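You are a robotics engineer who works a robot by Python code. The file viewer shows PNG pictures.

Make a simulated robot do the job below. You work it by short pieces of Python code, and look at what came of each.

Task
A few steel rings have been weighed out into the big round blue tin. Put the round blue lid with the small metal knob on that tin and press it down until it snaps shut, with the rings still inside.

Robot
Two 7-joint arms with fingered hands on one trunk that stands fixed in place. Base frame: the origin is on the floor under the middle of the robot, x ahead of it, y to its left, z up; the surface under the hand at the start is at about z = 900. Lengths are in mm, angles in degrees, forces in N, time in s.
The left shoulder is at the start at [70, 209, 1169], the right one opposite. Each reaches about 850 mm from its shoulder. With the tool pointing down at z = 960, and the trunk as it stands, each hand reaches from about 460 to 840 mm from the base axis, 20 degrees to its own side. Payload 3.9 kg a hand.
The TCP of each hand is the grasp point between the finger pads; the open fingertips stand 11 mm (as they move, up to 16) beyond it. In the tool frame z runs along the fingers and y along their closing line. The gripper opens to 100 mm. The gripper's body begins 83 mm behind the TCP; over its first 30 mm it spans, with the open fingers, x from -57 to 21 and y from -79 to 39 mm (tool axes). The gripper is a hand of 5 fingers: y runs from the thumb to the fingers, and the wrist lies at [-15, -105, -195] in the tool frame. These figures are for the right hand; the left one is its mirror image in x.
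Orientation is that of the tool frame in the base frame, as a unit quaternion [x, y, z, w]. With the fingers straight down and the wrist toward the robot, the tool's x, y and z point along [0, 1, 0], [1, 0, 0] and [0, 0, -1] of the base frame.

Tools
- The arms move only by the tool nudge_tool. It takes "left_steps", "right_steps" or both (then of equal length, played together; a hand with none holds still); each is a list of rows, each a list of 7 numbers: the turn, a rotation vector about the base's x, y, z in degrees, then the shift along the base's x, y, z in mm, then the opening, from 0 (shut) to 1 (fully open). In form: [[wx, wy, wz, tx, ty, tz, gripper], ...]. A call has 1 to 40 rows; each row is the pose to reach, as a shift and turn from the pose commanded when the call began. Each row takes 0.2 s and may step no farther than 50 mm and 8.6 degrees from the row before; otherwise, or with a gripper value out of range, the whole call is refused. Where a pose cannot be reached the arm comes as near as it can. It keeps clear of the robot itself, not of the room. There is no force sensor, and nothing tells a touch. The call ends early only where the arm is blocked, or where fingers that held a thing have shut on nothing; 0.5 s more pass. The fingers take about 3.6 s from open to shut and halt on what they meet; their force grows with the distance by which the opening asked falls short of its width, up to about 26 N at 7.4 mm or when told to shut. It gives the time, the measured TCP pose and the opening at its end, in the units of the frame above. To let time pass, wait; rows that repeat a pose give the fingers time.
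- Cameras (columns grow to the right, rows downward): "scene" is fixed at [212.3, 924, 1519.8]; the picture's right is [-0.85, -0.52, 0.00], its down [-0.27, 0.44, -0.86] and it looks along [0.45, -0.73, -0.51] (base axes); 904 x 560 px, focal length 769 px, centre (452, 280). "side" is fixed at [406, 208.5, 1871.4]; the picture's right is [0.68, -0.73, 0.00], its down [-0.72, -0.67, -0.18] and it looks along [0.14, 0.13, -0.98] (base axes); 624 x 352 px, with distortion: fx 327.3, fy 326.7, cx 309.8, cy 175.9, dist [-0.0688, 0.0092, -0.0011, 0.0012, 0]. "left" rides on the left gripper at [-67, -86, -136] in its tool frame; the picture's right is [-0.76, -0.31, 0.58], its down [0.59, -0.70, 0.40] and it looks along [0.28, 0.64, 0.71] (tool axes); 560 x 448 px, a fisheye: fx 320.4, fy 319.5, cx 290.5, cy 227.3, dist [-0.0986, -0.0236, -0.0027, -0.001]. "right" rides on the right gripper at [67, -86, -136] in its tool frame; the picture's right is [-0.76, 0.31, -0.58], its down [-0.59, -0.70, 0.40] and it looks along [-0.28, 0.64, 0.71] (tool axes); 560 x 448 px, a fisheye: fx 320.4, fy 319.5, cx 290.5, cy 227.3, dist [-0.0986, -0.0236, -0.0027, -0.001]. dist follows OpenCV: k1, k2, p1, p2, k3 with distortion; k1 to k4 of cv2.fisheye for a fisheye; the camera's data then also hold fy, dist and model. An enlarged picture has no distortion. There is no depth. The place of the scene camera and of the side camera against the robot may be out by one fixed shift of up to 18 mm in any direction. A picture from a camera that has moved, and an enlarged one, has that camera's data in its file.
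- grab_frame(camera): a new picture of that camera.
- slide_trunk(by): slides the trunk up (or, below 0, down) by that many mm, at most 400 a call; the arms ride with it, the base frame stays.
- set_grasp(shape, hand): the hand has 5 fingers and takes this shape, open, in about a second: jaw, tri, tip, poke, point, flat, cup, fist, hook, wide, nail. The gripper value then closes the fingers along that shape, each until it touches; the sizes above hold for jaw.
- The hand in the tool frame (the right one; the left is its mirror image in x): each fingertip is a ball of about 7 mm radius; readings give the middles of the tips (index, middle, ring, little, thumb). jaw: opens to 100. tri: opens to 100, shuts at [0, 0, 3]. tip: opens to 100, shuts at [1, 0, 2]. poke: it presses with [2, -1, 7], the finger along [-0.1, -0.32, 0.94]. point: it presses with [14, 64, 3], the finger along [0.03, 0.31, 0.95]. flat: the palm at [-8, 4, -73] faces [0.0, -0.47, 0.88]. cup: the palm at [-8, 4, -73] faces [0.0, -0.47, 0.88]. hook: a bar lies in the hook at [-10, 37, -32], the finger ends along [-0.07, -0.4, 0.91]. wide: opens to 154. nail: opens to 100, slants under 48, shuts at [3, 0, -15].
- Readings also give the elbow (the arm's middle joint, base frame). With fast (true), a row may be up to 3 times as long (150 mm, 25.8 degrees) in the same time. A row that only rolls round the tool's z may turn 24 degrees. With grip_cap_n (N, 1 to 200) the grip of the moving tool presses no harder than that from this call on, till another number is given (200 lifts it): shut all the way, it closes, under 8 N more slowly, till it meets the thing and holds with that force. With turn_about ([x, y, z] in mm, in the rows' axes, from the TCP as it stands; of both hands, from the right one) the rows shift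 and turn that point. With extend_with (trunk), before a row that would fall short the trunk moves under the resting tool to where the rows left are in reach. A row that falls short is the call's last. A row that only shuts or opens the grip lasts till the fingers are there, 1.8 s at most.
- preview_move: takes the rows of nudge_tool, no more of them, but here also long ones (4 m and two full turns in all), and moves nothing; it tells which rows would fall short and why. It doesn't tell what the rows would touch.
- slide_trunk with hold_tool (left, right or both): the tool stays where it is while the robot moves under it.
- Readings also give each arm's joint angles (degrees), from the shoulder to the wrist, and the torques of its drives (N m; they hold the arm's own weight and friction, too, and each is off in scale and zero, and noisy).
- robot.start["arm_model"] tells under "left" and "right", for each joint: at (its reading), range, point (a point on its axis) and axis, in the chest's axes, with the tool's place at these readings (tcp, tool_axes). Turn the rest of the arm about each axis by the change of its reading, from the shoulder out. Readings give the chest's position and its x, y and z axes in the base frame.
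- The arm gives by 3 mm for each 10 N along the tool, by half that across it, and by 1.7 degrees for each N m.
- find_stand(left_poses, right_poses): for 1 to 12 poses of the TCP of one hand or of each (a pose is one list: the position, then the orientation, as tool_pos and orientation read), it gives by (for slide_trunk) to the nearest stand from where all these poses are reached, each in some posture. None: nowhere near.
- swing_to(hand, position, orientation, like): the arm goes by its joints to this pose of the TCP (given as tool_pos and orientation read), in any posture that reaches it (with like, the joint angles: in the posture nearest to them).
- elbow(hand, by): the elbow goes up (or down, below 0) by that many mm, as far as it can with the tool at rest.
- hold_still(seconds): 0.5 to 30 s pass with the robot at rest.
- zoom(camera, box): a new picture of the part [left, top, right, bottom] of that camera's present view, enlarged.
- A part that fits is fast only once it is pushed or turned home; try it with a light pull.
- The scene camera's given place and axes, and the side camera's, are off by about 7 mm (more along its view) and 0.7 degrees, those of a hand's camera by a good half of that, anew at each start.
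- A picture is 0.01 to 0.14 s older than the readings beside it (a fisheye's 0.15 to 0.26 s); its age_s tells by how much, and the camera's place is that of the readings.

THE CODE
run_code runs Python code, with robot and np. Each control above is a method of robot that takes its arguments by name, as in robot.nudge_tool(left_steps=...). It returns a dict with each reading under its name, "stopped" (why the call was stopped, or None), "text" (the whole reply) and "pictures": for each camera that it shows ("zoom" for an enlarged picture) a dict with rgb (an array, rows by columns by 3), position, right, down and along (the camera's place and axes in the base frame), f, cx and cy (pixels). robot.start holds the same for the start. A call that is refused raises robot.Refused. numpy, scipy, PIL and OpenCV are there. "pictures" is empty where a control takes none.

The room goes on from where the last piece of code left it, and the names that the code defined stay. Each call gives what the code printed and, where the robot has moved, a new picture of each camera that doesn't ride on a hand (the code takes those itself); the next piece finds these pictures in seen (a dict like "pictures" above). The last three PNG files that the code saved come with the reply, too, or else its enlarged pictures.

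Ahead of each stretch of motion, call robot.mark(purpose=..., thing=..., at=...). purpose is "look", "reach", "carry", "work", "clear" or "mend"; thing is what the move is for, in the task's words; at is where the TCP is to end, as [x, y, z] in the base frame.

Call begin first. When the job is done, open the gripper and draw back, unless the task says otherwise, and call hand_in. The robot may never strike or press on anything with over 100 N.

Request:
begin()

```text
The code runs in /workdir/runs/start0.
time: 0.0
left_tool_pos: [328.5, 499.4, 1191.2]
left_orientation: [0.515, 0.857, 0.001, 0.0]
left_grip_width: 99.7
left_shape: jaw
left_fingertips: [[-6.2, 54.5, 0.7], [10.6, 57.1, 4.1], [28.4, 58.1, -0.4], [42.8, 53.6, -20.7], [0.3, -58.5, 3.7]]
left_joint angles: [156.4, -21.5, -79.9, 118.9, -137.9, 72.9, 90.8]
left_joint torques: [9.26, -5.35, -5.14, -5.77, 0.5, -0.04, -0.02]
left_elbow: [187.2, 131.4, 1422.6]
right_tool_pos: [553.0, 0.7, 1194.7]
right_orientation: [0.514, 0.858, 0.0, -0.001]
right_grip_width: 99.9
right_shape: jaw
right_fingertips: [[6.0, 54.4, 0.2], [-10.5, 56.3, 3.9], [-27.7, 56.9, -0.3], [-43.8, 52.8, -20.8], [-0.1, -57.6, 2.7]]
right_joint angles: [162.9, 7.8, 30.9, 92.3, -6.9, -46.8, 17.9]
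right_joint torques: [12.87, 3.19, 2.71, -8.72, -0.02, 0.57, 0.04]
right_elbow: [178.4, -236.1, 1433.4]
trunk travel left (down, up): [-811.0, 29.0]
chest position: [0.1, 1.3, 1169.3]
chest axes: [[1.0, 0.0, 0.0], [0.0, 1.0, 0.0], [0.0, 0.0, 1.0]]
at 0 s; pictures: scene, side
```

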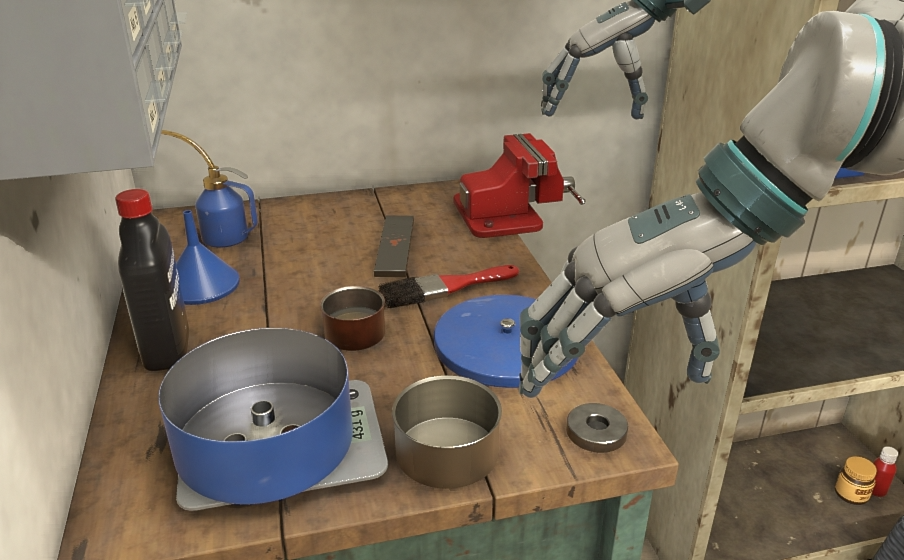

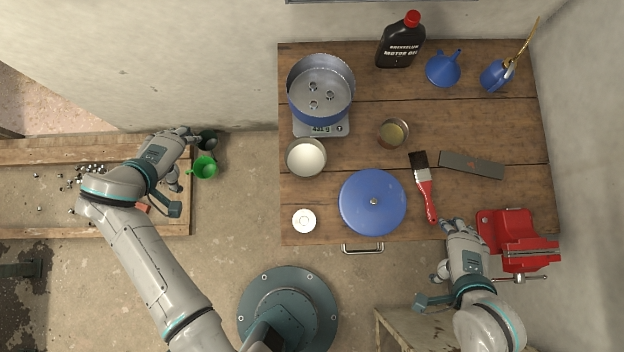

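```python
from PIL import Image
import json
st=robot.start
print(st.keys())
for k,v in st['pictures'].items():
    print(k,{a:b for a,b in v.items() if a!='rgb'})
print(json.dumps(st['arm_model']))
z1=robot.zoom(camera='scene',box=[140,300,400,530])
z2=robot.zoom(camera='scene',box=[420,270,600,410])
z3=robot.zoom(camera='side',box=[270,40,430,250])
for z in (z1,z2,z3):
    print({a:(b if a!='rgb' else b.shape) for a,b in z['pictures']['zoom'].items()})
```

```text
dict_keys(['stopped', 'text', 'time', 'left_tool_pos', 'left_orientation', 'left_grip_width', 'left_shape', 'left_fingertips', 'left_joint angles', 'left_joint torques', 'left_elbow', 'right_tool_pos', 'right_orientation', 'right_grip_width', 'right_shape', 'right_fingertips', 'right_joint angles', 'right_joint torques', 'right_elbow', 'trunk travel left (down, up)', 'chest position', 'chest axes', 'pictures', 'arm_model'])
scene {'position': array([ 212.3,  924. , 1519.8]), 'right': array([-0.8513, -0.5247,  0.    ]), 'down': array([-0.2688,  0.436 , -0.8589]), 'along': array([ 0.4507, -0.7311, -0.5122]), 'f': 769.3, 'cx': 452.0, 'cy': 280.0, 'age_s': 0.038}
right {'position': array([ 446. ,   19.4, 1329.9]), 'right': array([ 0.6269, -0.5225,  0.5778]), 'down': array([-0.3424, -0.8511, -0.3981]), 'along': array([ 0.6998,  0.0518, -0.7124]), 'f': 320.4, 'cx': 290.5, 'cy': 227.3, 'fy': 319.5, 'dist': array([-0.0986, -0.0236, -0.0027, -0.001 ]), 'model': 'fisheye', 'age_s': 0.228}
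left {'position': array([ 286.4,  400.1, 1325.8]), 'right': array([ 0.0856, -0.8113, -0.5783]), 'down': array([-0.8974,  0.1894, -0.3984]), 'along': array([ 0.4329,  0.5531, -0.7119]), 'f': 320.4, 'cx': 290.5, 'cy': 227.3, 'fy': 319.5, 'dist': array([-0.0986, -0.0236, -0.0027, -0.001 ]), 'model': 'fisheye', 'age_s': 0.186}
side {'position': array([ 406. ,  208.5, 1871.4]), 'right': array([ 0.6801, -0.7332,  0.    ]), 'down': array([-0.7206, -0.6684, -0.1843]), 'along': array([ 0.1351,  0.1253, -0.9829]), 'f': 327.3, 'cx': 309.8, 'cy': 175.9, 'fy': 326.7, 'dist': array([-0.0688,  0.0092, -0.0011,  0.0012,  0.    ]), 'model': 'radial', 'age_s': 0.026}
{"left": {"at": [156.4, -21.48, -79.91, 118.91, -137.91, 72.85, 90.79], "range": [[-66.0, 170.0], [-23.0, 147.0], [-147.0, 147.0], [2.0, 144.0], [-164.0, 164.0], [-164.0, 164.0], [-172.0, 172.0]], "point": [[70.0, 139.5, 0.0], [70.0, 208.7, 0.0], [102.2, 177.1, 73.7], [186.4, 130.4, 253.4], [209.8, 239.6, 259.4], [229.7, 463.8, 217.2], [258.9, 479.5, 173.3]], "axis": [[0.0, -1.0, 0.0], [-0.9164, 0.0, 0.4004], [-0.3726, 0.3662, -0.8527], [-0.8765, 0.163, 0.453], [-0.0868, -0.979, 0.1844], [-0.8815, -0.4559, -0.123], [-0.5319, -0.2839, 0.7978]], "slides": [false, false, false, false, false, false, false], "tcp": [329.7, 500.3, 22.4], "tool_axes": [[-0.4702, 0.8826, 0.0006], [0.8826, 0.4702, 0.0013], [0.0009, 0.0011, -1.0]]}, "right": {"at": [162.94, 7.76, 30.94, 92.31, -6.88, -46.78, 17.91], "range": [[-66.0, 170.0], [-23.0, 147.0], [-147.0, 147.0], [2.0, 144.0], [-164.0, 164.0], [-164.0, 164.0], [-172.0, 172.0]], "point": [[70.0, -139.5, 0.0], [70.0, -208.8, 0.0], [95.1, -220.4, 81.9], [178.7, -232.5, 267.4], [277.5, -180.5, 271.2], [467.2, -62.6, 220.1], [496.4, -47.1, 176.2]], "axis": [[0.0, -1.0, 0.0], [0.956, 0.0, -0.2933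], [0.2906, -0.135, 0.9473], [-0.4575, 0.8499, 0.2615], [0.828, 0.5145, -0.2232], [0.8411, -0.4852, -0.2391], [0.5311, 0.2833, -0.7986]], "slides": [false, false, false, false, false, false, false], "tcp": [553.0, 0.1, 25.2], "tool_axes": [[-0.4707, 0.8823, -0.0001], [0.8823, 0.4707, 0.0001], [0.0001, 0.0, -1.0]]}}
{'position': array([ 212.3,  924. , 1519.8]), 'right': array([-0.8513, -0.5247,  0.    ]), 'down': array([-0.2688,  0.436 , -0.8589]), 'along': array([ 0.4507, -0.7311, -0.5122]), 'f': 1873.1, 'cx': 895.1, 'cy': -48.7, 'age_s': 0.038, 'rgb': (560, 904, 3)}
{'position': array([ 212.3,  924. , 1519.8]), 'right': array([-0.8513, -0.5247,  0.    ]), 'down': array([-0.2688,  0.436 , -0.8589]), 'along': array([ 0.4507, -0.7311, -0.5122]), 'f': 3077.2, 'cx': 220.0, 'cy': 40.0, 'age_s': 0.038, 'rgb': (560, 904, 3)}
{'position': array([ 406. ,  208.5, 1871.4]), 'right': array([ 0.6801, -0.7332,  0.    ]), 'down': array([-0.7206, -0.6684, -0.1843]), 'along': array([ 0.1351,  0.1253, -0.9829]), 'f': 535.9, 'cx': 244.7, 'cy': 227.0, 'age_s': 0.026, 'rgb': (350, 624, 3)}
at 0 s; pictures: 002_zoom.png, 003_zoom.png, 004_zoom.png
```

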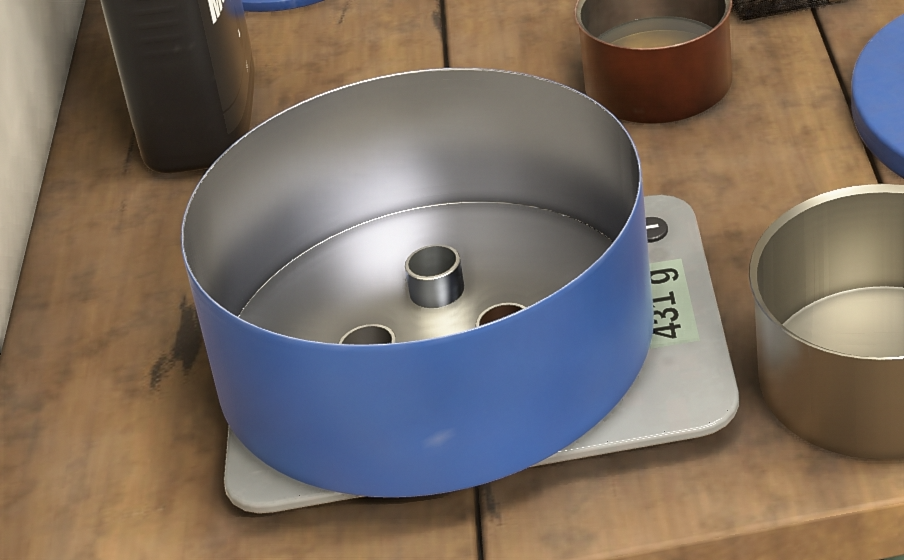

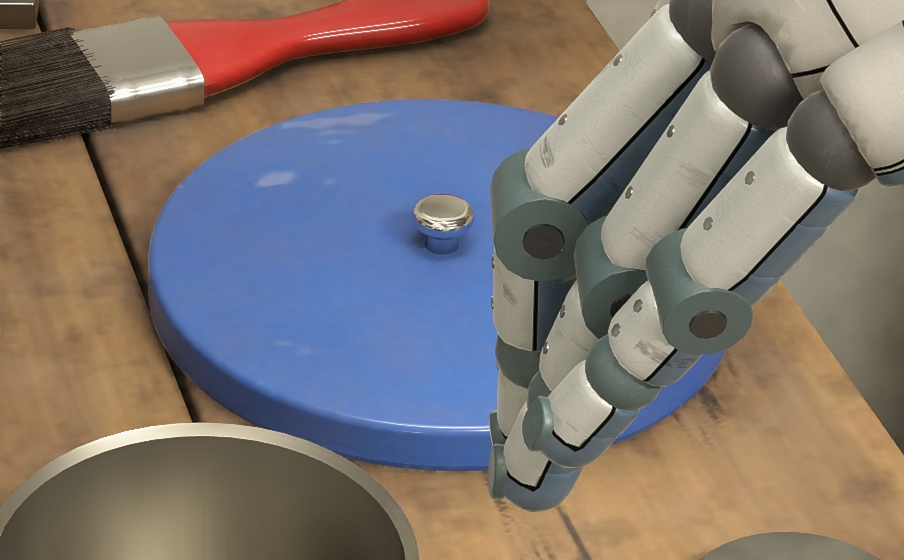

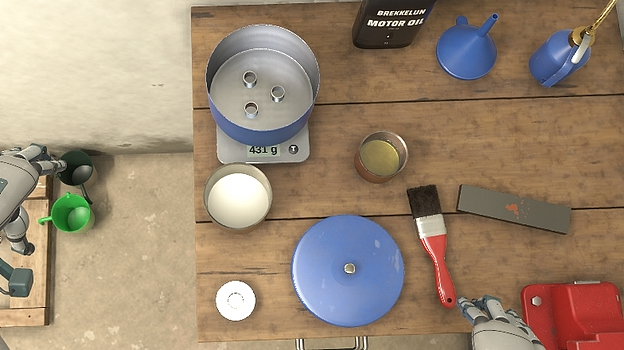

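```python
import cv2
def save(p,name,s=1):
    im=Image.fromarray(p['rgb'])
    if s!=1: im=im.resize((int(im.width*s),int(im.height*s)),Image.LANCZOS)
    im.save(name)
sc_tin=z1['pictures']['zoom']; sc_lid=z2['pictures']['zoom']
sd_tin=robot.zoom(camera='side',box=[241,45,401,135])['pictures']['zoom']
sd_lid=robot.zoom(camera='side',box=[303,162,443,241])['pictures']['zoom']
rp=robot.grab_frame(camera='right')['pictures']['right']
save(sd_tin,'a.png',2);save(sd_lid,'b.png',2);save(rp,'c.png',2)
for z in (sd_tin,sd_lid,rp):
    print({a:(b if a!='rgb' else b.shape) for a,b in z.items()})
```

```text
{'position': array([ 406. ,  208.5, 1871.4]), 'right': array([ 0.6801, -0.7332,  0.    ]), 'down': array([-0.7206, -0.6684, -0.1843]), 'along': array([ 0.1351,  0.1253, -0.9829]), 'f': 1245.6, 'cx': 268.8, 'cy': 506.3, 'age_s': 0.026, 'rgb': (350, 624, 3)}
{'position': array([ 406. ,  208.5, 1871.4]), 'right': array([ 0.6801, -0.7332,  0.    ]), 'down': array([-0.7206, -0.6684, -0.1843]), 'along': array([ 0.1351,  0.1253, -0.9829]), 'f': 1428.8, 'cx': 32.2, 'cy': 61.0, 'age_s': 0.026, 'rgb': (350, 624, 3)}
{'position': array([ 446. ,   19.4, 1329.9]), 'right': array([ 0.6269, -0.5225,  0.5778]), 'down': array([-0.3424, -0.8511, -0.3981]), 'along': array([ 0.6998,  0.0518, -0.7124]), 'f': 320.4, 'cx': 290.5, 'cy': 227.3, 'fy': 319.5, 'dist': array([-0.0986, -0.0236, -0.0027, -0.001 ]), 'model': 'fisheye', 'age_s': 0.228, 'rgb': (448, 560, 3)}
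at 0 s; pictures: a.png, b.png, c.png
```

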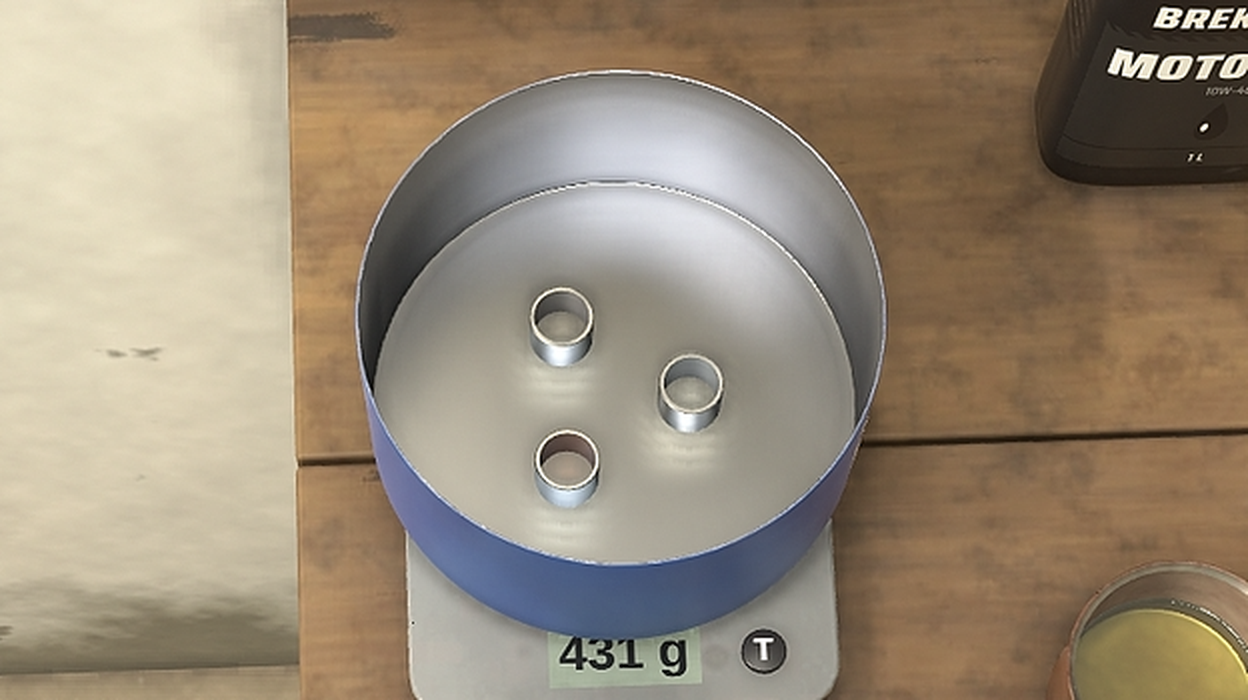

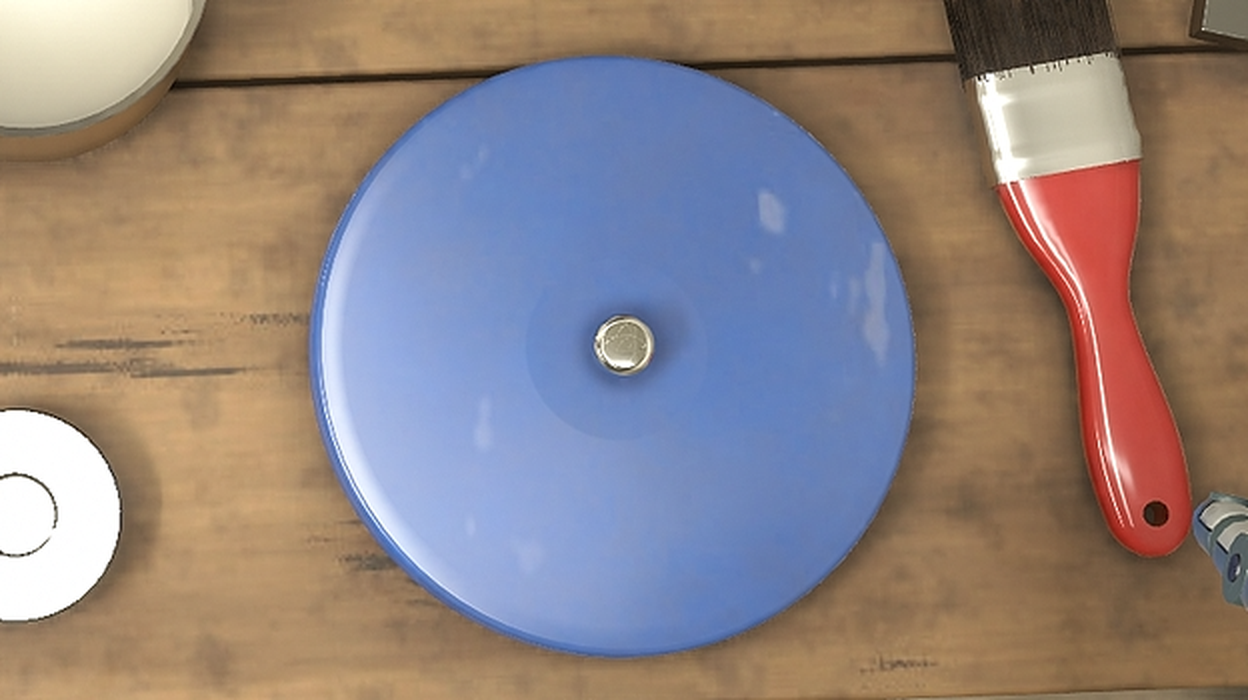

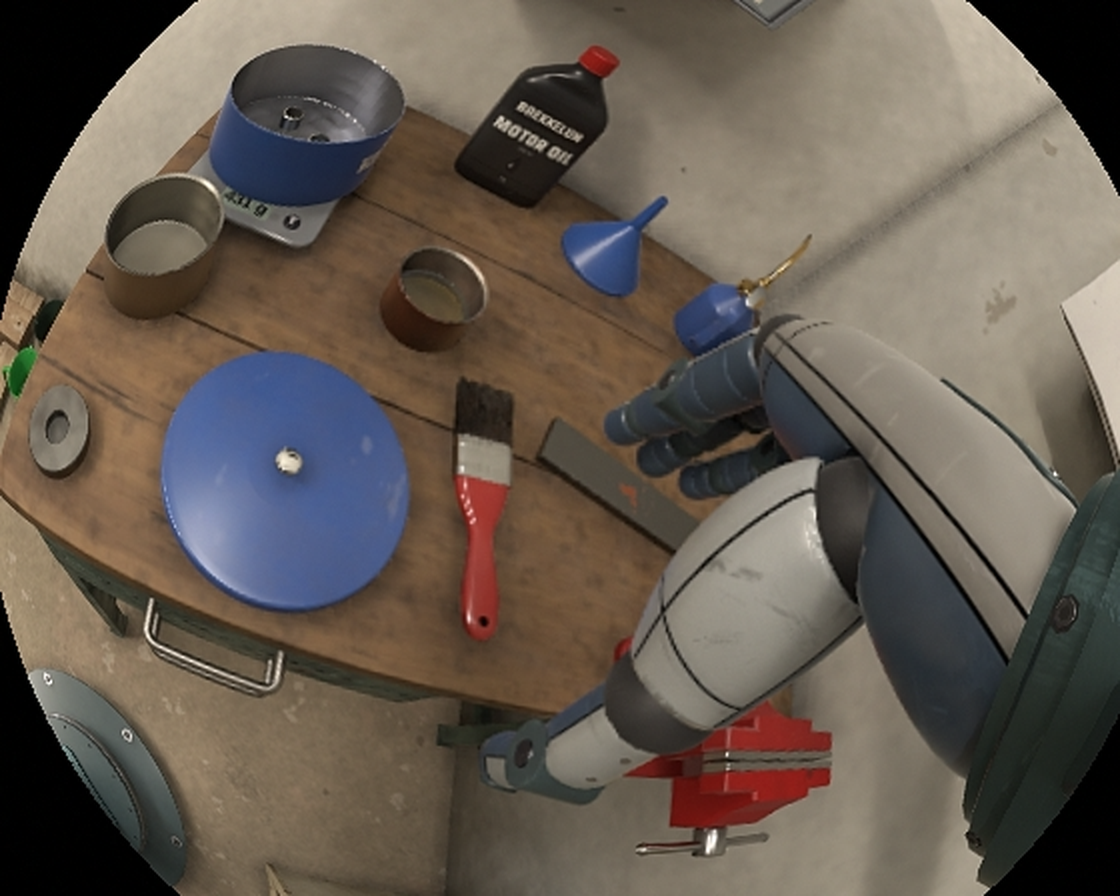

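```python
from scipy.optimize import least_squares
from scipy.spatial.transform import Rotation as Rot
def Rcam(p): return np.array([p['right'],p['down'],p['along']],float)
def Kcam(p): return np.array([[p['f'],0,p['cx']],[0,p.get('fy',p['f']),p['cy']],[0,0,1.]])
def ray(p,uv):
    uv=np.array(uv,float).reshape(-1,1,2)
    m=p.get('model')
    if m=='fisheye': n=cv2.fisheye.undistortPoints(uv,Kcam(p),np.array(p['dist'],float))
    elif m=='radial': n=cv2.undistortPoints(uv,Kcam(p),np.array(p['dist'],float))
    else: n=cv2.undistortPoints(uv,Kcam(p),None)
    n=n.reshape(-1,2); d=np.c_[n,np.ones(len(n))]@Rcam(p)
    return d/np.linalg.norm(d,axis=1,keepdims=True)
def proj(p,X):
    X=np.array(X,float).reshape(-1,3); c=(X-p['position'])@Rcam(p).T
    m=p.get('model')
    if m=='fisheye':
        r=np.hypot(c[:,0],c[:,1]); th=np.arctan2(r,c[:,2]); k=p['dist']
        td=th*(1+k[0]*th**2+k[1]*th**4+k[2]*th**6+k[3]*th**8)
        return np.c_[p['cx']+p['f']*td*c[:,0]/r,p['cy']+p['fy']*td*c[:,1]/r]
    d=np.array(p['dist'],float) if m=='radial' else None
    return cv2.projectPoints(c,np.zeros(3),np.zeros(3),Kcam(p),d)[0].reshape(-1,2)
def onz(p,uv,z):
    d=ray(p,uv); return p['position']+d*((z-p['position'][2])/d[:,2:3])
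def tri(obs):
    A=np.zeros((3,3));b=np.zeros(3);L=[]
    for p,uv in obs:
        d=ray(p,uv)[0];M=np.eye(3)-np.outer(d,d);A+=M;b+=M@p['position'];L.append((M,p['position']))
    X=np.linalg.solve(A,b);return X,[np.linalg.norm(M@(X-o)) for M,o in L]
np.set_printoptions(precision=2,suppress=True,linewidth=150)
print(tri([(sc_lid,(443,208)),(sd_lid,(312.5,172.5))]))
print(tri([(sc_lid,(443,208)),(rp,(144.5,230.5))]))
print(tri([(sd_lid,(312.5,172.5)),(rp,(144.5,230.5))]))
print(tri([(sc_tin,(433,261)),(sd_tin,(346,191))]))
print('T',tri([(sc_tin,(653,227)),(sd_tin,(382,325))]),tri([(rp,(146,110.5)),(sd_tin,(382,325))]))
rz_tin=robot.zoom(camera='right',box=[80,10,230,130])['pictures']['zoom']
rz_lid=robot.zoom(camera='right',box=[55,168,235,312])['pictures']['zoom']
sc_knob=robot.zoom(camera='scene',box=[432,278,583,372])['pictures']['zoom']
save(rz_tin,'a.png',2);save(rz_lid,'b.png',2);save(sc_knob,'c.png',1.5)
for z in (rz_tin,rz_lid,sc_knob):
    print({a:(b if a!='rgb' else b.shape) for a,b in z.items()})
```

```text
(array([605.44, 141.88, 933.08]), [np.float64(0.30275573933875083), np.float64(0.30275573933910865)])
(array([601.07, 141.35, 931.52]), [np.float64(4.372308298810217), np.float64(4.372308298810094)])
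(array([605.01, 142.6 , 919.07]), [np.float64(3.9456179869799066), np.float64(3.945617986980192)])
(array([761.37, 454.93, 940.09]), [np.float64(2.4737219938725277), np.float64(2.4737219938723984)])
T (array([703.67, 362.45, 921.02]), [np.float64(2.407720553599163), np.float64(2.4077205535990243)]) (array([705.56, 367.35, 907.84]), [np.float64(4.76704148645068), np.float64(4.767041486450728)])
{'position': array([ 446. ,   19.4, 1329.9]), 'right': array([ 0.63, -0.52,  0.58]), 'down': array([-0.34, -0.85, -0.4 ]), 'along': array([ 0.7 ,  0.05, -0.71]), 'f': 288.0, 'cx': 617.4, 'cy': 617.4, 'age_s': 0.228, 'rgb': (560, 560, 3)}
{'position': array([ 446. ,   19.4, 1329.9]), 'right': array([ 0.63, -0.52,  0.58]), 'down': array([-0.34, -0.85, -0.4 ]), 'along': array([ 0.7 ,  0.05, -0.71]), 'f': 618.2, 'cx': 668.4, 'cy': 240.8, 'age_s': 0.228, 'rgb': (560, 560, 3)}
{'position': array([ 212.3,  924. , 1519.8]), 'right': array([-0.85, -0.52,  0.  ]), 'down': array([-0.27,  0.44, -0.86]), 'along': array([ 0.45, -0.73, -0.51]), 'f': 4583.0, 'cx': 121.4, 'cy': 11.9, 'age_s': 0.038, 'rgb': (560, 904, 3)}
at 0 s; pictures: a.png, b.png, c.png
```

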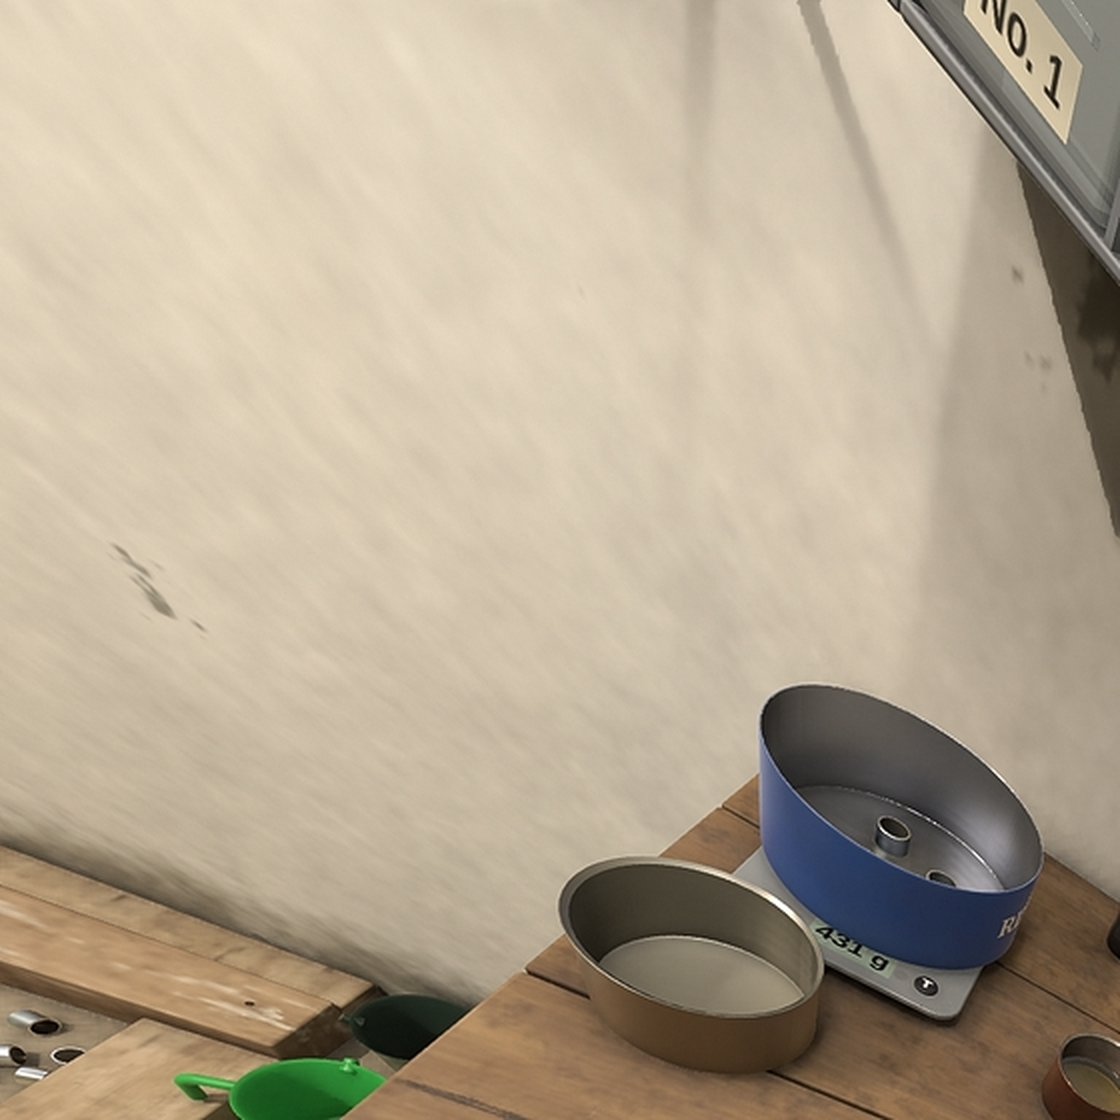

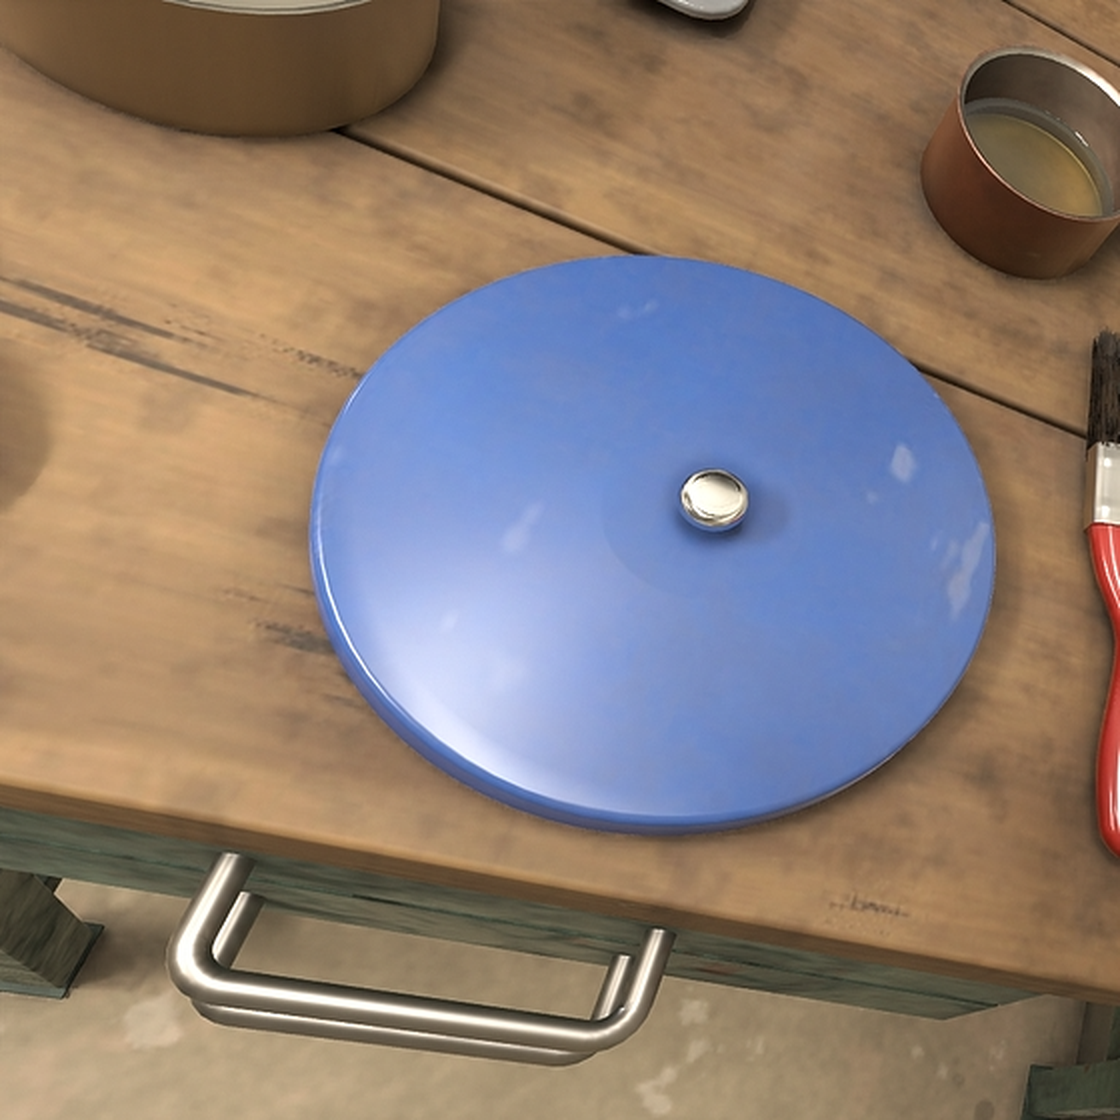

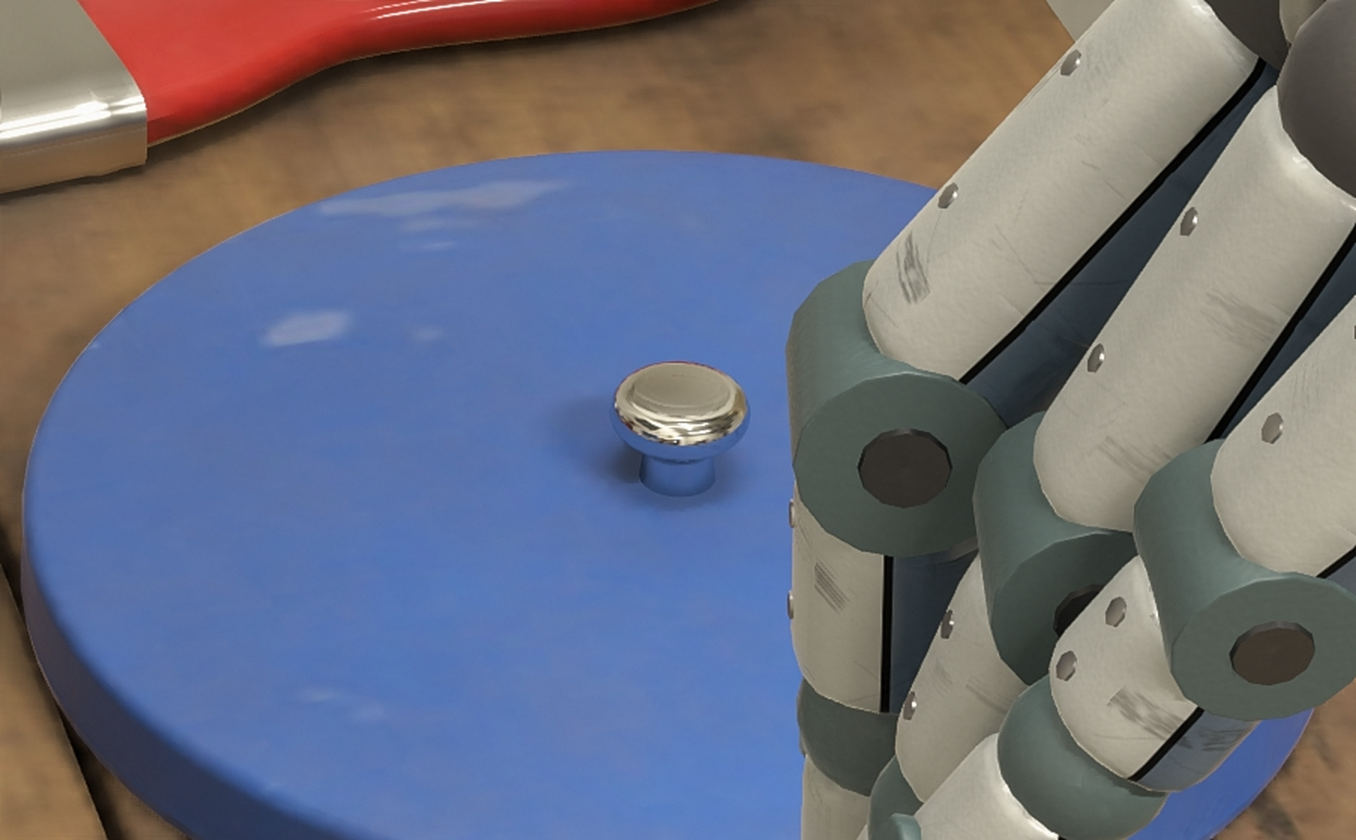

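```python
from scipy.ndimage import map_coordinates, gaussian_filter
def circ(c,r,n=360,nrm=None):
    t=np.linspace(0,2*np.pi,n,endpoint=False)
    P=np.c_[r*np.cos(t),r*np.sin(t),0*t]
    if nrm is not None: P=Rot.from_rotvec([nrm[0],nrm[1],0]).apply(P)
    return P+np.array(c)
def fitc(P):
    A=np.c_[2*P[:,:2],np.ones(len(P))];s=np.linalg.lstsq(A,(P[:,:2]**2).sum(1),rcond=None)[0]
    r=np.sqrt(s[2]+s[0]**2+s[1]**2);return s[:2],r,np.std(np.linalg.norm(P[:,:2]-s[:2],axis=1)-r)
def draw(p,curves,name,s=2,pts=None):
    im=cv2.resize(p['rgb'],None,fx=s,fy=s,interpolation=cv2.INTER_CUBIC).copy()
    cols=[(255,0,0),(0,255,0),(255,255,0),(255,0,255),(0,255,255)]
    for i,C in enumerate(curves):
        for u in proj(p,C):
            if np.all(np.abs(u)<1e4): cv2.circle(im,(int(round(u[0]*s-.5)),int(round(u[1]*s-.5))),1,cols[i%5],-1)
    if pts is not None:
        for u in pts: cv2.circle(im,(int(round(u[0]*s-.5)),int(round(u[1]*s-.5))),2,(0,255,255),-1)
    Image.fromarray(im).save(name)
sc_rim=np.array([(183,243), (195,192), (240,138), (300,100), (370,77), (450,68), (520,74), (580,94), (622,127), (640,170), (635,213), (604,256), (550,296), (480,326), (400,343), (330,343), (270,332), (220,306), (193,275)],float)
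sd_rim=np.array([(620,71),(357,310),(885,320),(620,564),(480,526),(760,528),(480,109),(760,108),(385,205),(860,212),(385,425),(862,420)],float)/2
rz_rim=np.array([(760,720),(810,684),(900,708),(1000,785),(1043,860),(1000,892),(900,872),(800,800)],float)/2
for z in (980,990,1000,1010):
    print(z,fitc(onz(sc_tin,sc_rim,z)),fitc(onz(sd_tin,sd_rim,z)),fitc(onz(rz_tin,rz_rim,z)))
sd_l=np.array([(612,56),(310,350),(915,360),(620,657),(400,141),(826,142),(400,570),(828,572)],float)/2
rz_l=np.array([(640,256),(311,530),(996,560),(400,336),(900,352),(900,752)],float)/2
for z in (905,910,915): print(z,fitc(onz(sd_lid,sd_l,z)),fitc(onz(rz_lid,rz_l,z)))
```

```text
980 (array([761.83, 455.08]), np.float64(102.62075653712857), np.float64(0.7801511409324489)) (array([751.02, 484.67]), np.float64(101.6187935846094), np.float64(0.20018503306387378)) (array([743.6 , 499.12]), np.float64(103.19328277375224), np.float64(2.4649570452207503))
990 (array([751.65, 463.77]), np.float64(100.71966804996228), np.float64(0.7656985447684708)) (array([747.15, 481.57]), np.float64(100.47880263122735), np.float64(0.19793929565009538)) (array([735.09, 485.41]), np.float64(100.24406063103861), np.float64(2.394509573222406))
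1000 (array([741.47, 472.46]), np.float64(98.81857956279889), np.float64(0.7512459486044692)) (array([743.28, 478.48]), np.float64(99.33881167784341), np.float64(0.19569355823630977)) (array([726.59, 471.7 ]), np.float64(97.29483848831406), np.float64(2.324062101224108))
1010 (array([731.29, 481.14]), np.float64(96.91749107563615), np.float64(0.7367933524404687)) (array([739.41, 475.38]), np.float64(98.19882072446104), np.float64(0.19344782082254494)) (array([718.08, 457.99]), np.float64(94.34561634559067), np.float64(2.2536146292257784))
905 (array([607.49, 141.69]), np.float64(102.53022400887771), np.float64(1.122294859788376)) (array([599.67, 141.7 ]), np.float64(102.2422688383846), np.float64(0.3090856551594583))
910 (array([606.45, 142.04]), np.float64(101.99974892605137), np.float64(1.116488284561821)) (array([597.86, 140.26]), np.float64(101.0391355265643), np.float64(0.3054484975322449))
915 (array([605.4 , 142.39]), np.float64(101.4692738432233), np.float64(1.1106817093352777)) (array([596.05, 138.82]), np.float64(99.83600221474504), np.float64(0.30181133990506975))
at 0 s; pictures: none, as the robot has not moved
```

```python
def Rdown(yaw):
    a=np.radians(yaw); return Rot.from_matrix(np.array([[-np.sin(a),np.cos(a),0],[np.cos(a),np.sin(a),0],[0,0,-1]]).T)
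p0=np.array(st['left_tool_pos']);R0=Rot.from_quat(st['left_orientation'])
def row(p,R,g,p0,R0): return list(np.degrees((R*R0.inv()).as_rotvec()))+list(np.array(p)-p0)+[g]
for y1,y2 in ((-10,15),(0,10),(10,10),(-20,0)):
    rows=[row([600,141,985],Rdown(y1),.45,p0,R0),row([600,141,925],Rdown(y1),.45,p0,R0),row([600,141,1060],Rdown(y1),.45,p0,R0),row([735,475,1060],Rdown(y2),.45,p0,R0),row([735,475,1000],Rdown(y2),.45,p0,R0)]
    r=robot.preview_move(left_steps=rows); print(y1,y2,r['text'])
lp0=robot.grab_frame(camera='left')['pictures']['left']
save(lp0,'a.png',2)
sc_lh=robot.zoom(camera='scene',box=[490,260,740,415])['pictures']['zoom']
sc_rh=robot.zoom(camera='scene',box=[520,35,670,128])['pictures']['zoom']
def tips(r,h='left'): return np.array(r[h+'_tool_pos'])+Rot.from_quat(r[h+'_orientation']).apply(np.array(r[h+'_fingertips']))
def ball(p,c,r=7,n=40):
    d=c-p['position'];d/=np.linalg.norm(d);a=np.cross(d,[0,0.3,1]);a/=np.linalg.norm(a);b=np.cross(d,a);t=np.linspace(0,2*np.pi,n)[:,None]
    return np.vstack([c+r*(np.cos(t)*a+np.sin(t)*b),c])
draw(sc_lh,[ball(sc_lh,c) for c in tips(st)],'b.png',1.5)
draw(sc_rh,[ball(sc_rh,c) for c in tips(st,'right')],'c.png',1.5)
```

```text
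-10 15 left hand would fall short: row 1, 2, 3, 4 (row 1: the arm would meet the robot's body; short by 419.0 mm and 32.0 degrees; another posture of the arm reaches the last pose; with extend_with the robot looks for a place from which the rows are in reach)
left fingertips at the last pose, as now bent (base frame): [[791.0, 484.0, 1000.0], [788.0, 501.0, 996.0], [785.0, 518.0, 1000.0], [777.0, 531.0, 1021.0], [680.0, 461.0, 997.0]]
0 10 left hand would fall short: row 1, 2, 3, 4 (row 1: the arm would meet the robot's body; short by 430.0 mm and 24.0 degrees; another posture of the arm reaches the last pose; with extend_with the robot looks for a place from which the rows are in reach)
left fingertips at the last pose, as now bent (base frame): [[791.0, 480.0, 1000.0], [790.0, 497.0, 996.0], [788.0, 514.0, 1000.0], [782.0, 528.0, 1021.0], [679.0, 466.0, 997.0]]
10 10 left hand would fall short: row 1, 2, 3, 4 (row 1: the arm would meet the robot's body; short by 439.0 mm and 16.0 degrees; another posture of the arm reaches the last pose; with extend_with the robot looks for a place from which the rows are in reach)
left fingertips at the last pose, as now bent (base frame): [[791.0, 480.0, 1000.0], [790.0, 497.0, 996.0], [788.0, 514.0, 1000.0], [782.0, 528.0, 1021.0], [679.0, 466.0, 997.0]]
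-20 0 left hand would fall short: row 1, 2, 3, 4 (row 1: the arm would meet the robot's body; short by 407.0 mm and 39.0 degrees; another posture of the arm reaches the last pose; with extend_with the robot looks for a place from which the rows are in reach)
left fingertips at the last pose, as now bent (base frame): [[791.0, 470.0, 1000.0], [793.0, 487.0, 996.0], [794.0, 504.0, 1000.0], [790.0, 519.0, 1021.0], [678.0, 476.0, 997.0]]
at 0 s; pictures: scene, side, a.png, b.png, c.png
```

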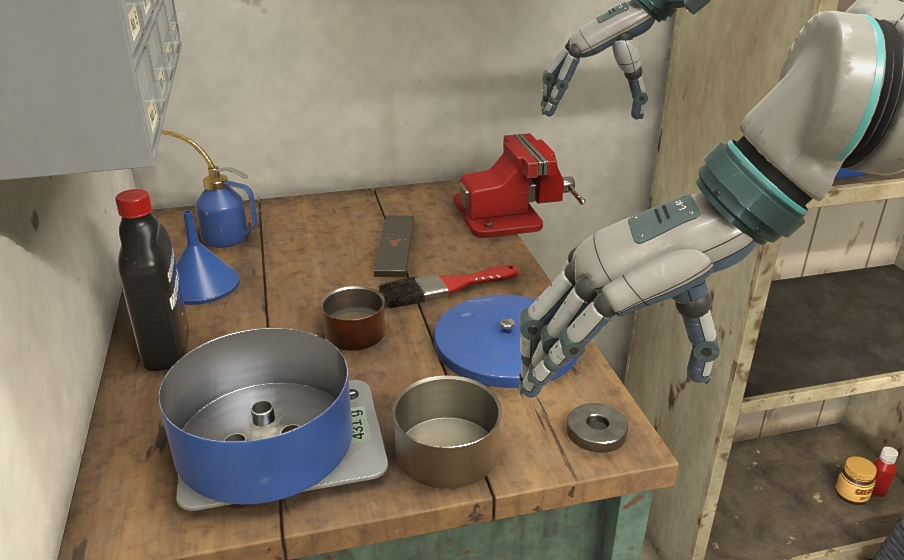

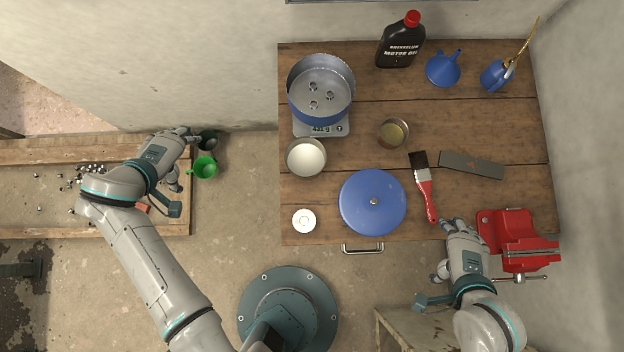

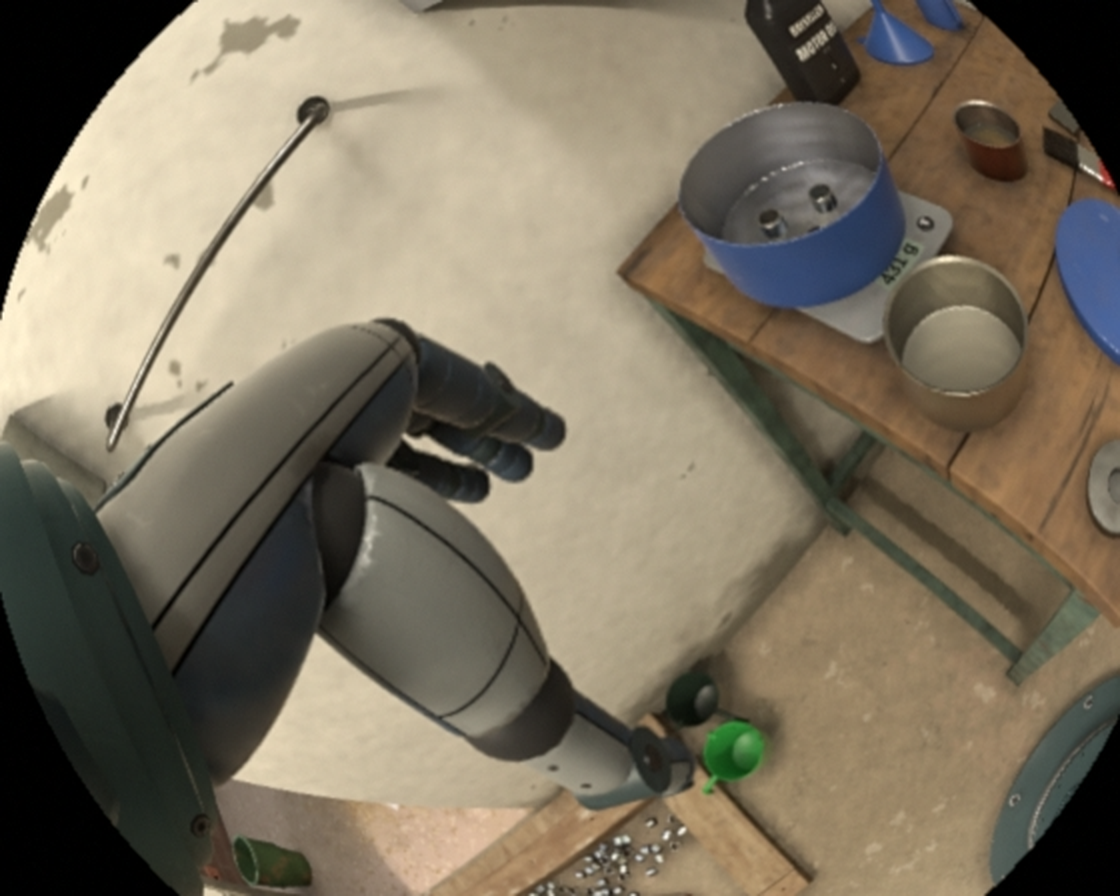

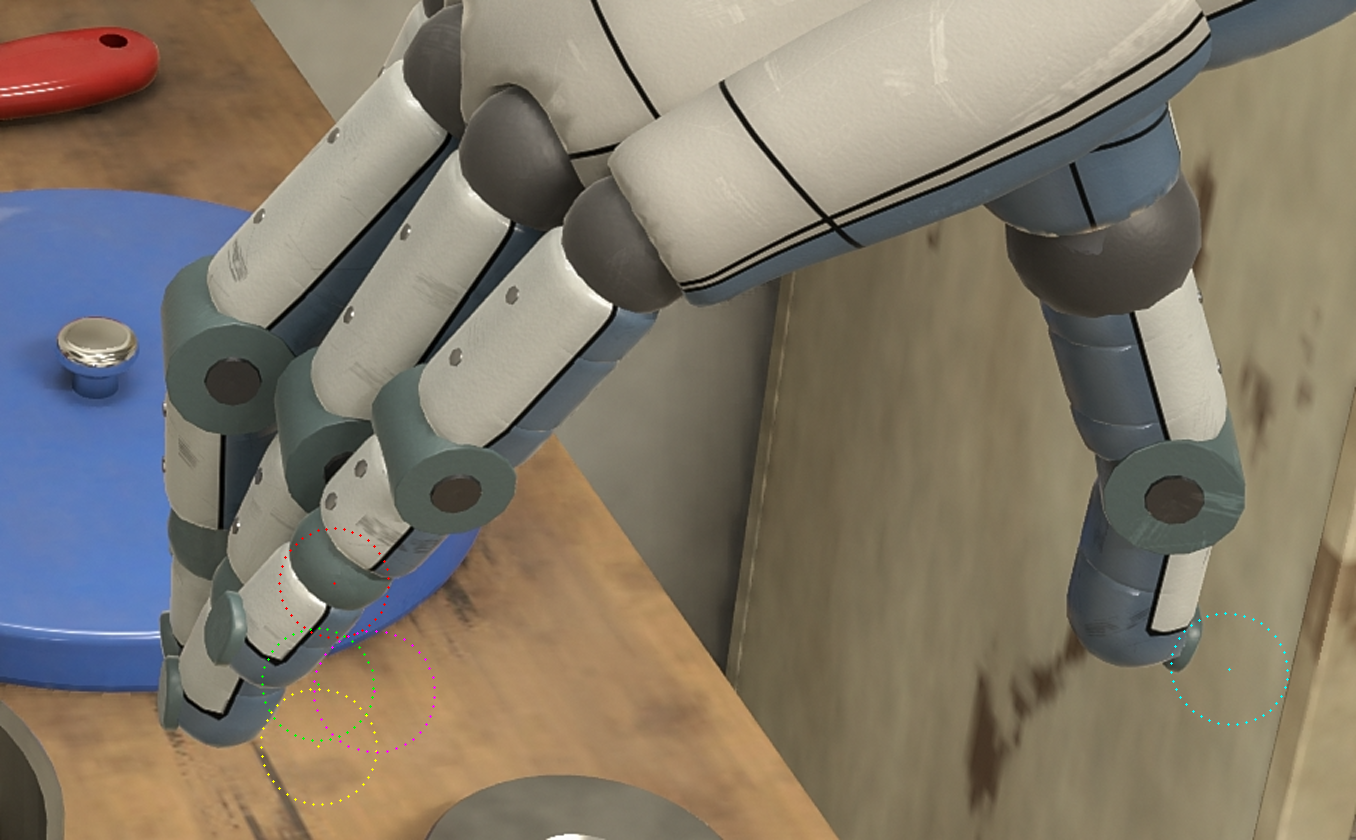

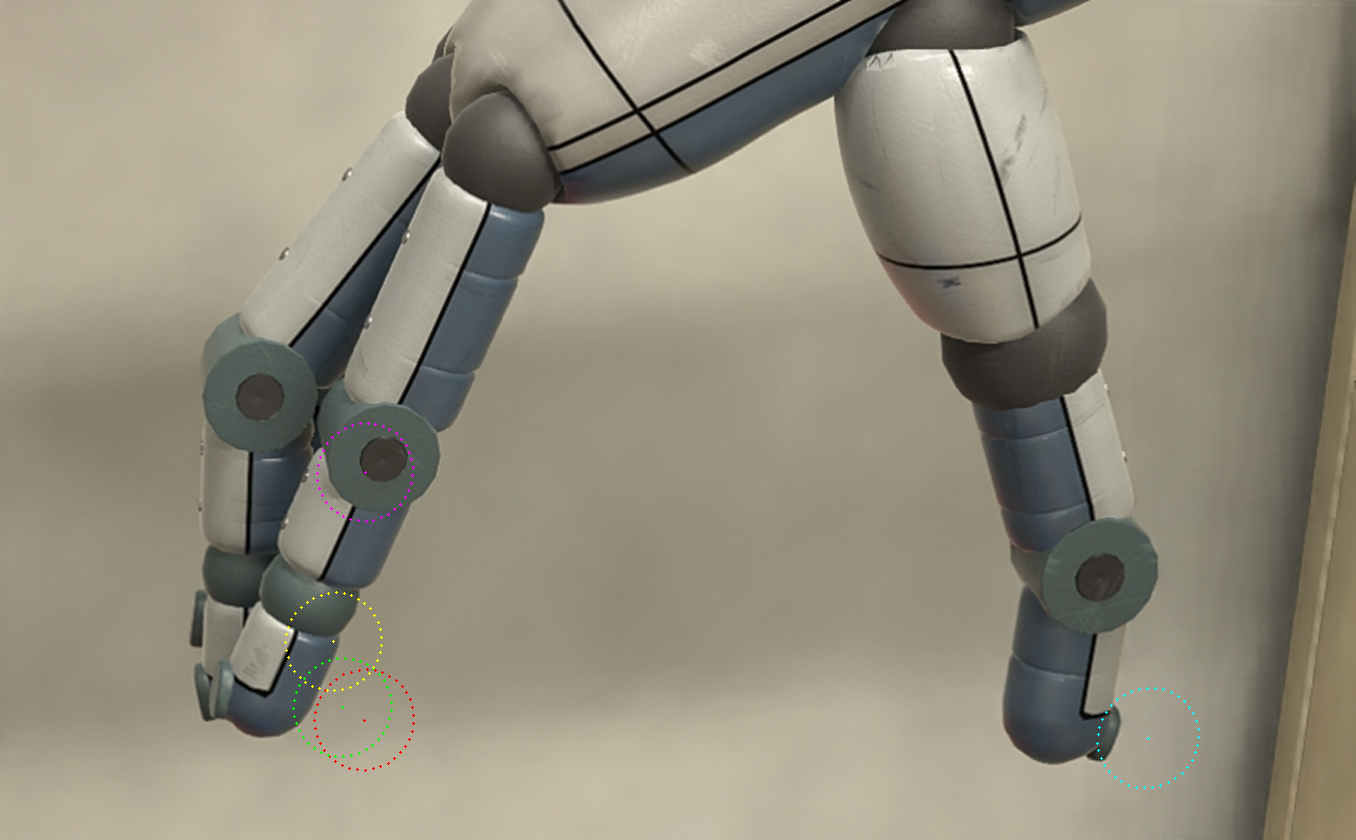

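```python
AM=st['arm_model']['left'];CH=np.array(st['chest position'])
def fk(q,ch=CH):
    R=np.eye(3);t=np.zeros(3);pts=[]
    for i in range(7):
        a=np.array(AM['axis'][i]);a=a/np.linalg.norm(a);p=np.array(AM['point'][i])
        pts.append(R@p+t+ch)
        Ri=Rot.from_rotvec(a*np.radians(q[i]-AM['at'][i])).as_matrix()
        t=R@(p-Ri@p)+t;R=R@Ri
    return R@np.array(AM['tcp'])+t+ch,Rot.from_matrix(R@np.array(AM['tool_axes']).T),np.array(pts)
RG=np.array(AM['range']);q0=np.array(st['left_joint angles'])
def ik(p,R,qs,w=0.02,fix=None):
    def f(q):
        a,b,_=fk(q);e=list(a-p)+list(5*np.degrees((b*R.inv()).as_rotvec()))+list(w*(q-qs))
        if fix is not None:e.append(3*(q[fix[0]]-fix[1]))
        return e
    s=least_squares(f,np.clip(qs,RG[:,0]+1,RG[:,1]-1),bounds=(RG[:,0],RG[:,1]));return s.x,np.linalg.norm(s.fun[:6])
for name,p,y in (('pre',[600,141,1000],0),('grasp',[600,141,925],0),('lift',[600,141,1060],0),('tin',[735,475,1020],15)):
    for seed in (q0,np.array([120,10,0,90,0,-30,0.])):
        for j3 in (-80,-60,-40,-20,0,20,40):
            q,e=ik(np.array(p),Rdown(y),seed,fix=(2,j3))
            if e<1: print(name,q.round(0),round(e,2),fk(q)[2][3].round(0))
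        print()
```

```text
pre [ 152.  -14.   -0.  105. -151.   12.  157.] 0.04 [ 228.  142. 1402.]
pre [147.  16.  20. 105. -70. -29.  75.] 0.03 [ 247.  282. 1387.]
pre [134.  36.  40. 105. -84. -52.  83.] 0.02 [ 261.  364. 1323.]

pre [152. -14.   0. 105.  35. -12. -16.] 0.03 [ 228.  142. 1402.]
pre [147.  16.  20. 105. -70. -29.  75.] 0.05 [ 247.  282. 1387.]
pre [134.  36.  40. 105. -84. -52.  83.] 0.03 [ 261.  364. 1323.]

grasp [141. -14.  -0. 105. -84.   4.  95.] 0.12 [ 268.  143. 1370.]
grasp [136.  16.  20. 105. -95. -26.  97.] 0.01 [ 283.  281. 1352.]
grasp [124.  36.  40. 105. -99. -48.  92.] 0.01 [ 286.  363. 1287.]

grasp [142. -13.   0. 105. -81.   4.  92.] 0.42 [ 268.  143. 1370.]
grasp [136.  16.  20. 105. -95. -26.  97.] 0.07 [ 283.  281. 1352.]
grasp [124.  36.  40. 105. -98. -48.  92.] 0.04 [ 286.  363. 1287.]

lift [ 159.  -13.   -0.  103. -164.   22.  165.] 0.08 [ 200.  145. 1420.]
lift [154.  16.  20. 103. -52. -34.  61.] 0.04 [ 219.  279. 1408.]
lift [142.  35.  40. 103. -71. -55.  76.] 0.02 [ 242.  359. 1349.]

lift [159. -13.   0. 103.  27. -22.  -3.] 0.01 [ 200.  145. 1420.]
lift [154.  16.  20. 103. -52. -34.  61.] 0.03 [ 219.  279. 1408.]
lift [142.  35.  40. 103. -71. -55.  76.] 0.03 [ 242.  359. 1349.]

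tin [  98.    6.  -80.   34. -105.   67.  132.] 0.05 [ 351.  270. 1204.]
tin [ 105.    9.  -60.   34. -124.   60.  135.] 0.06 [ 346.  278. 1226.]
tin [ 110.   13.  -40.   34. -146.   54.  141.] 0.06 [ 338.  293. 1242.]
tin [110.  37.  40.  34. -37. -55.  18.] 0.12 [ 305.  368. 1230.]

tin [ 98.   6. -80.  34. 112. -67. -11.] 0.02 [ 351.  271. 1204.]
tin [105.   9. -60.  34.  88. -60. -12.] 0.02 [ 346.  279. 1225.]
tin [110.  13. -40.  34.  63. -54. -10.] 0.03 [ 338.  294. 1242.]
tin [113.  19. -20.  34.  35. -50.  -5.] 0.04 [ 328.  313. 1251.]
tin [115.  26.   0.  34.   8. -49.   3.] 0.03 [ 319.  334. 1251.]
tin [113.  32.  20.  34. -17. -51.  12.] 0.02 [ 311.  353. 1243.]
tin [110.  37.  40.  34. -37. -55.  18.] 0.01 [ 305.  368. 1230.]
at 0 s; pictures: none, as the robot has not moved
```

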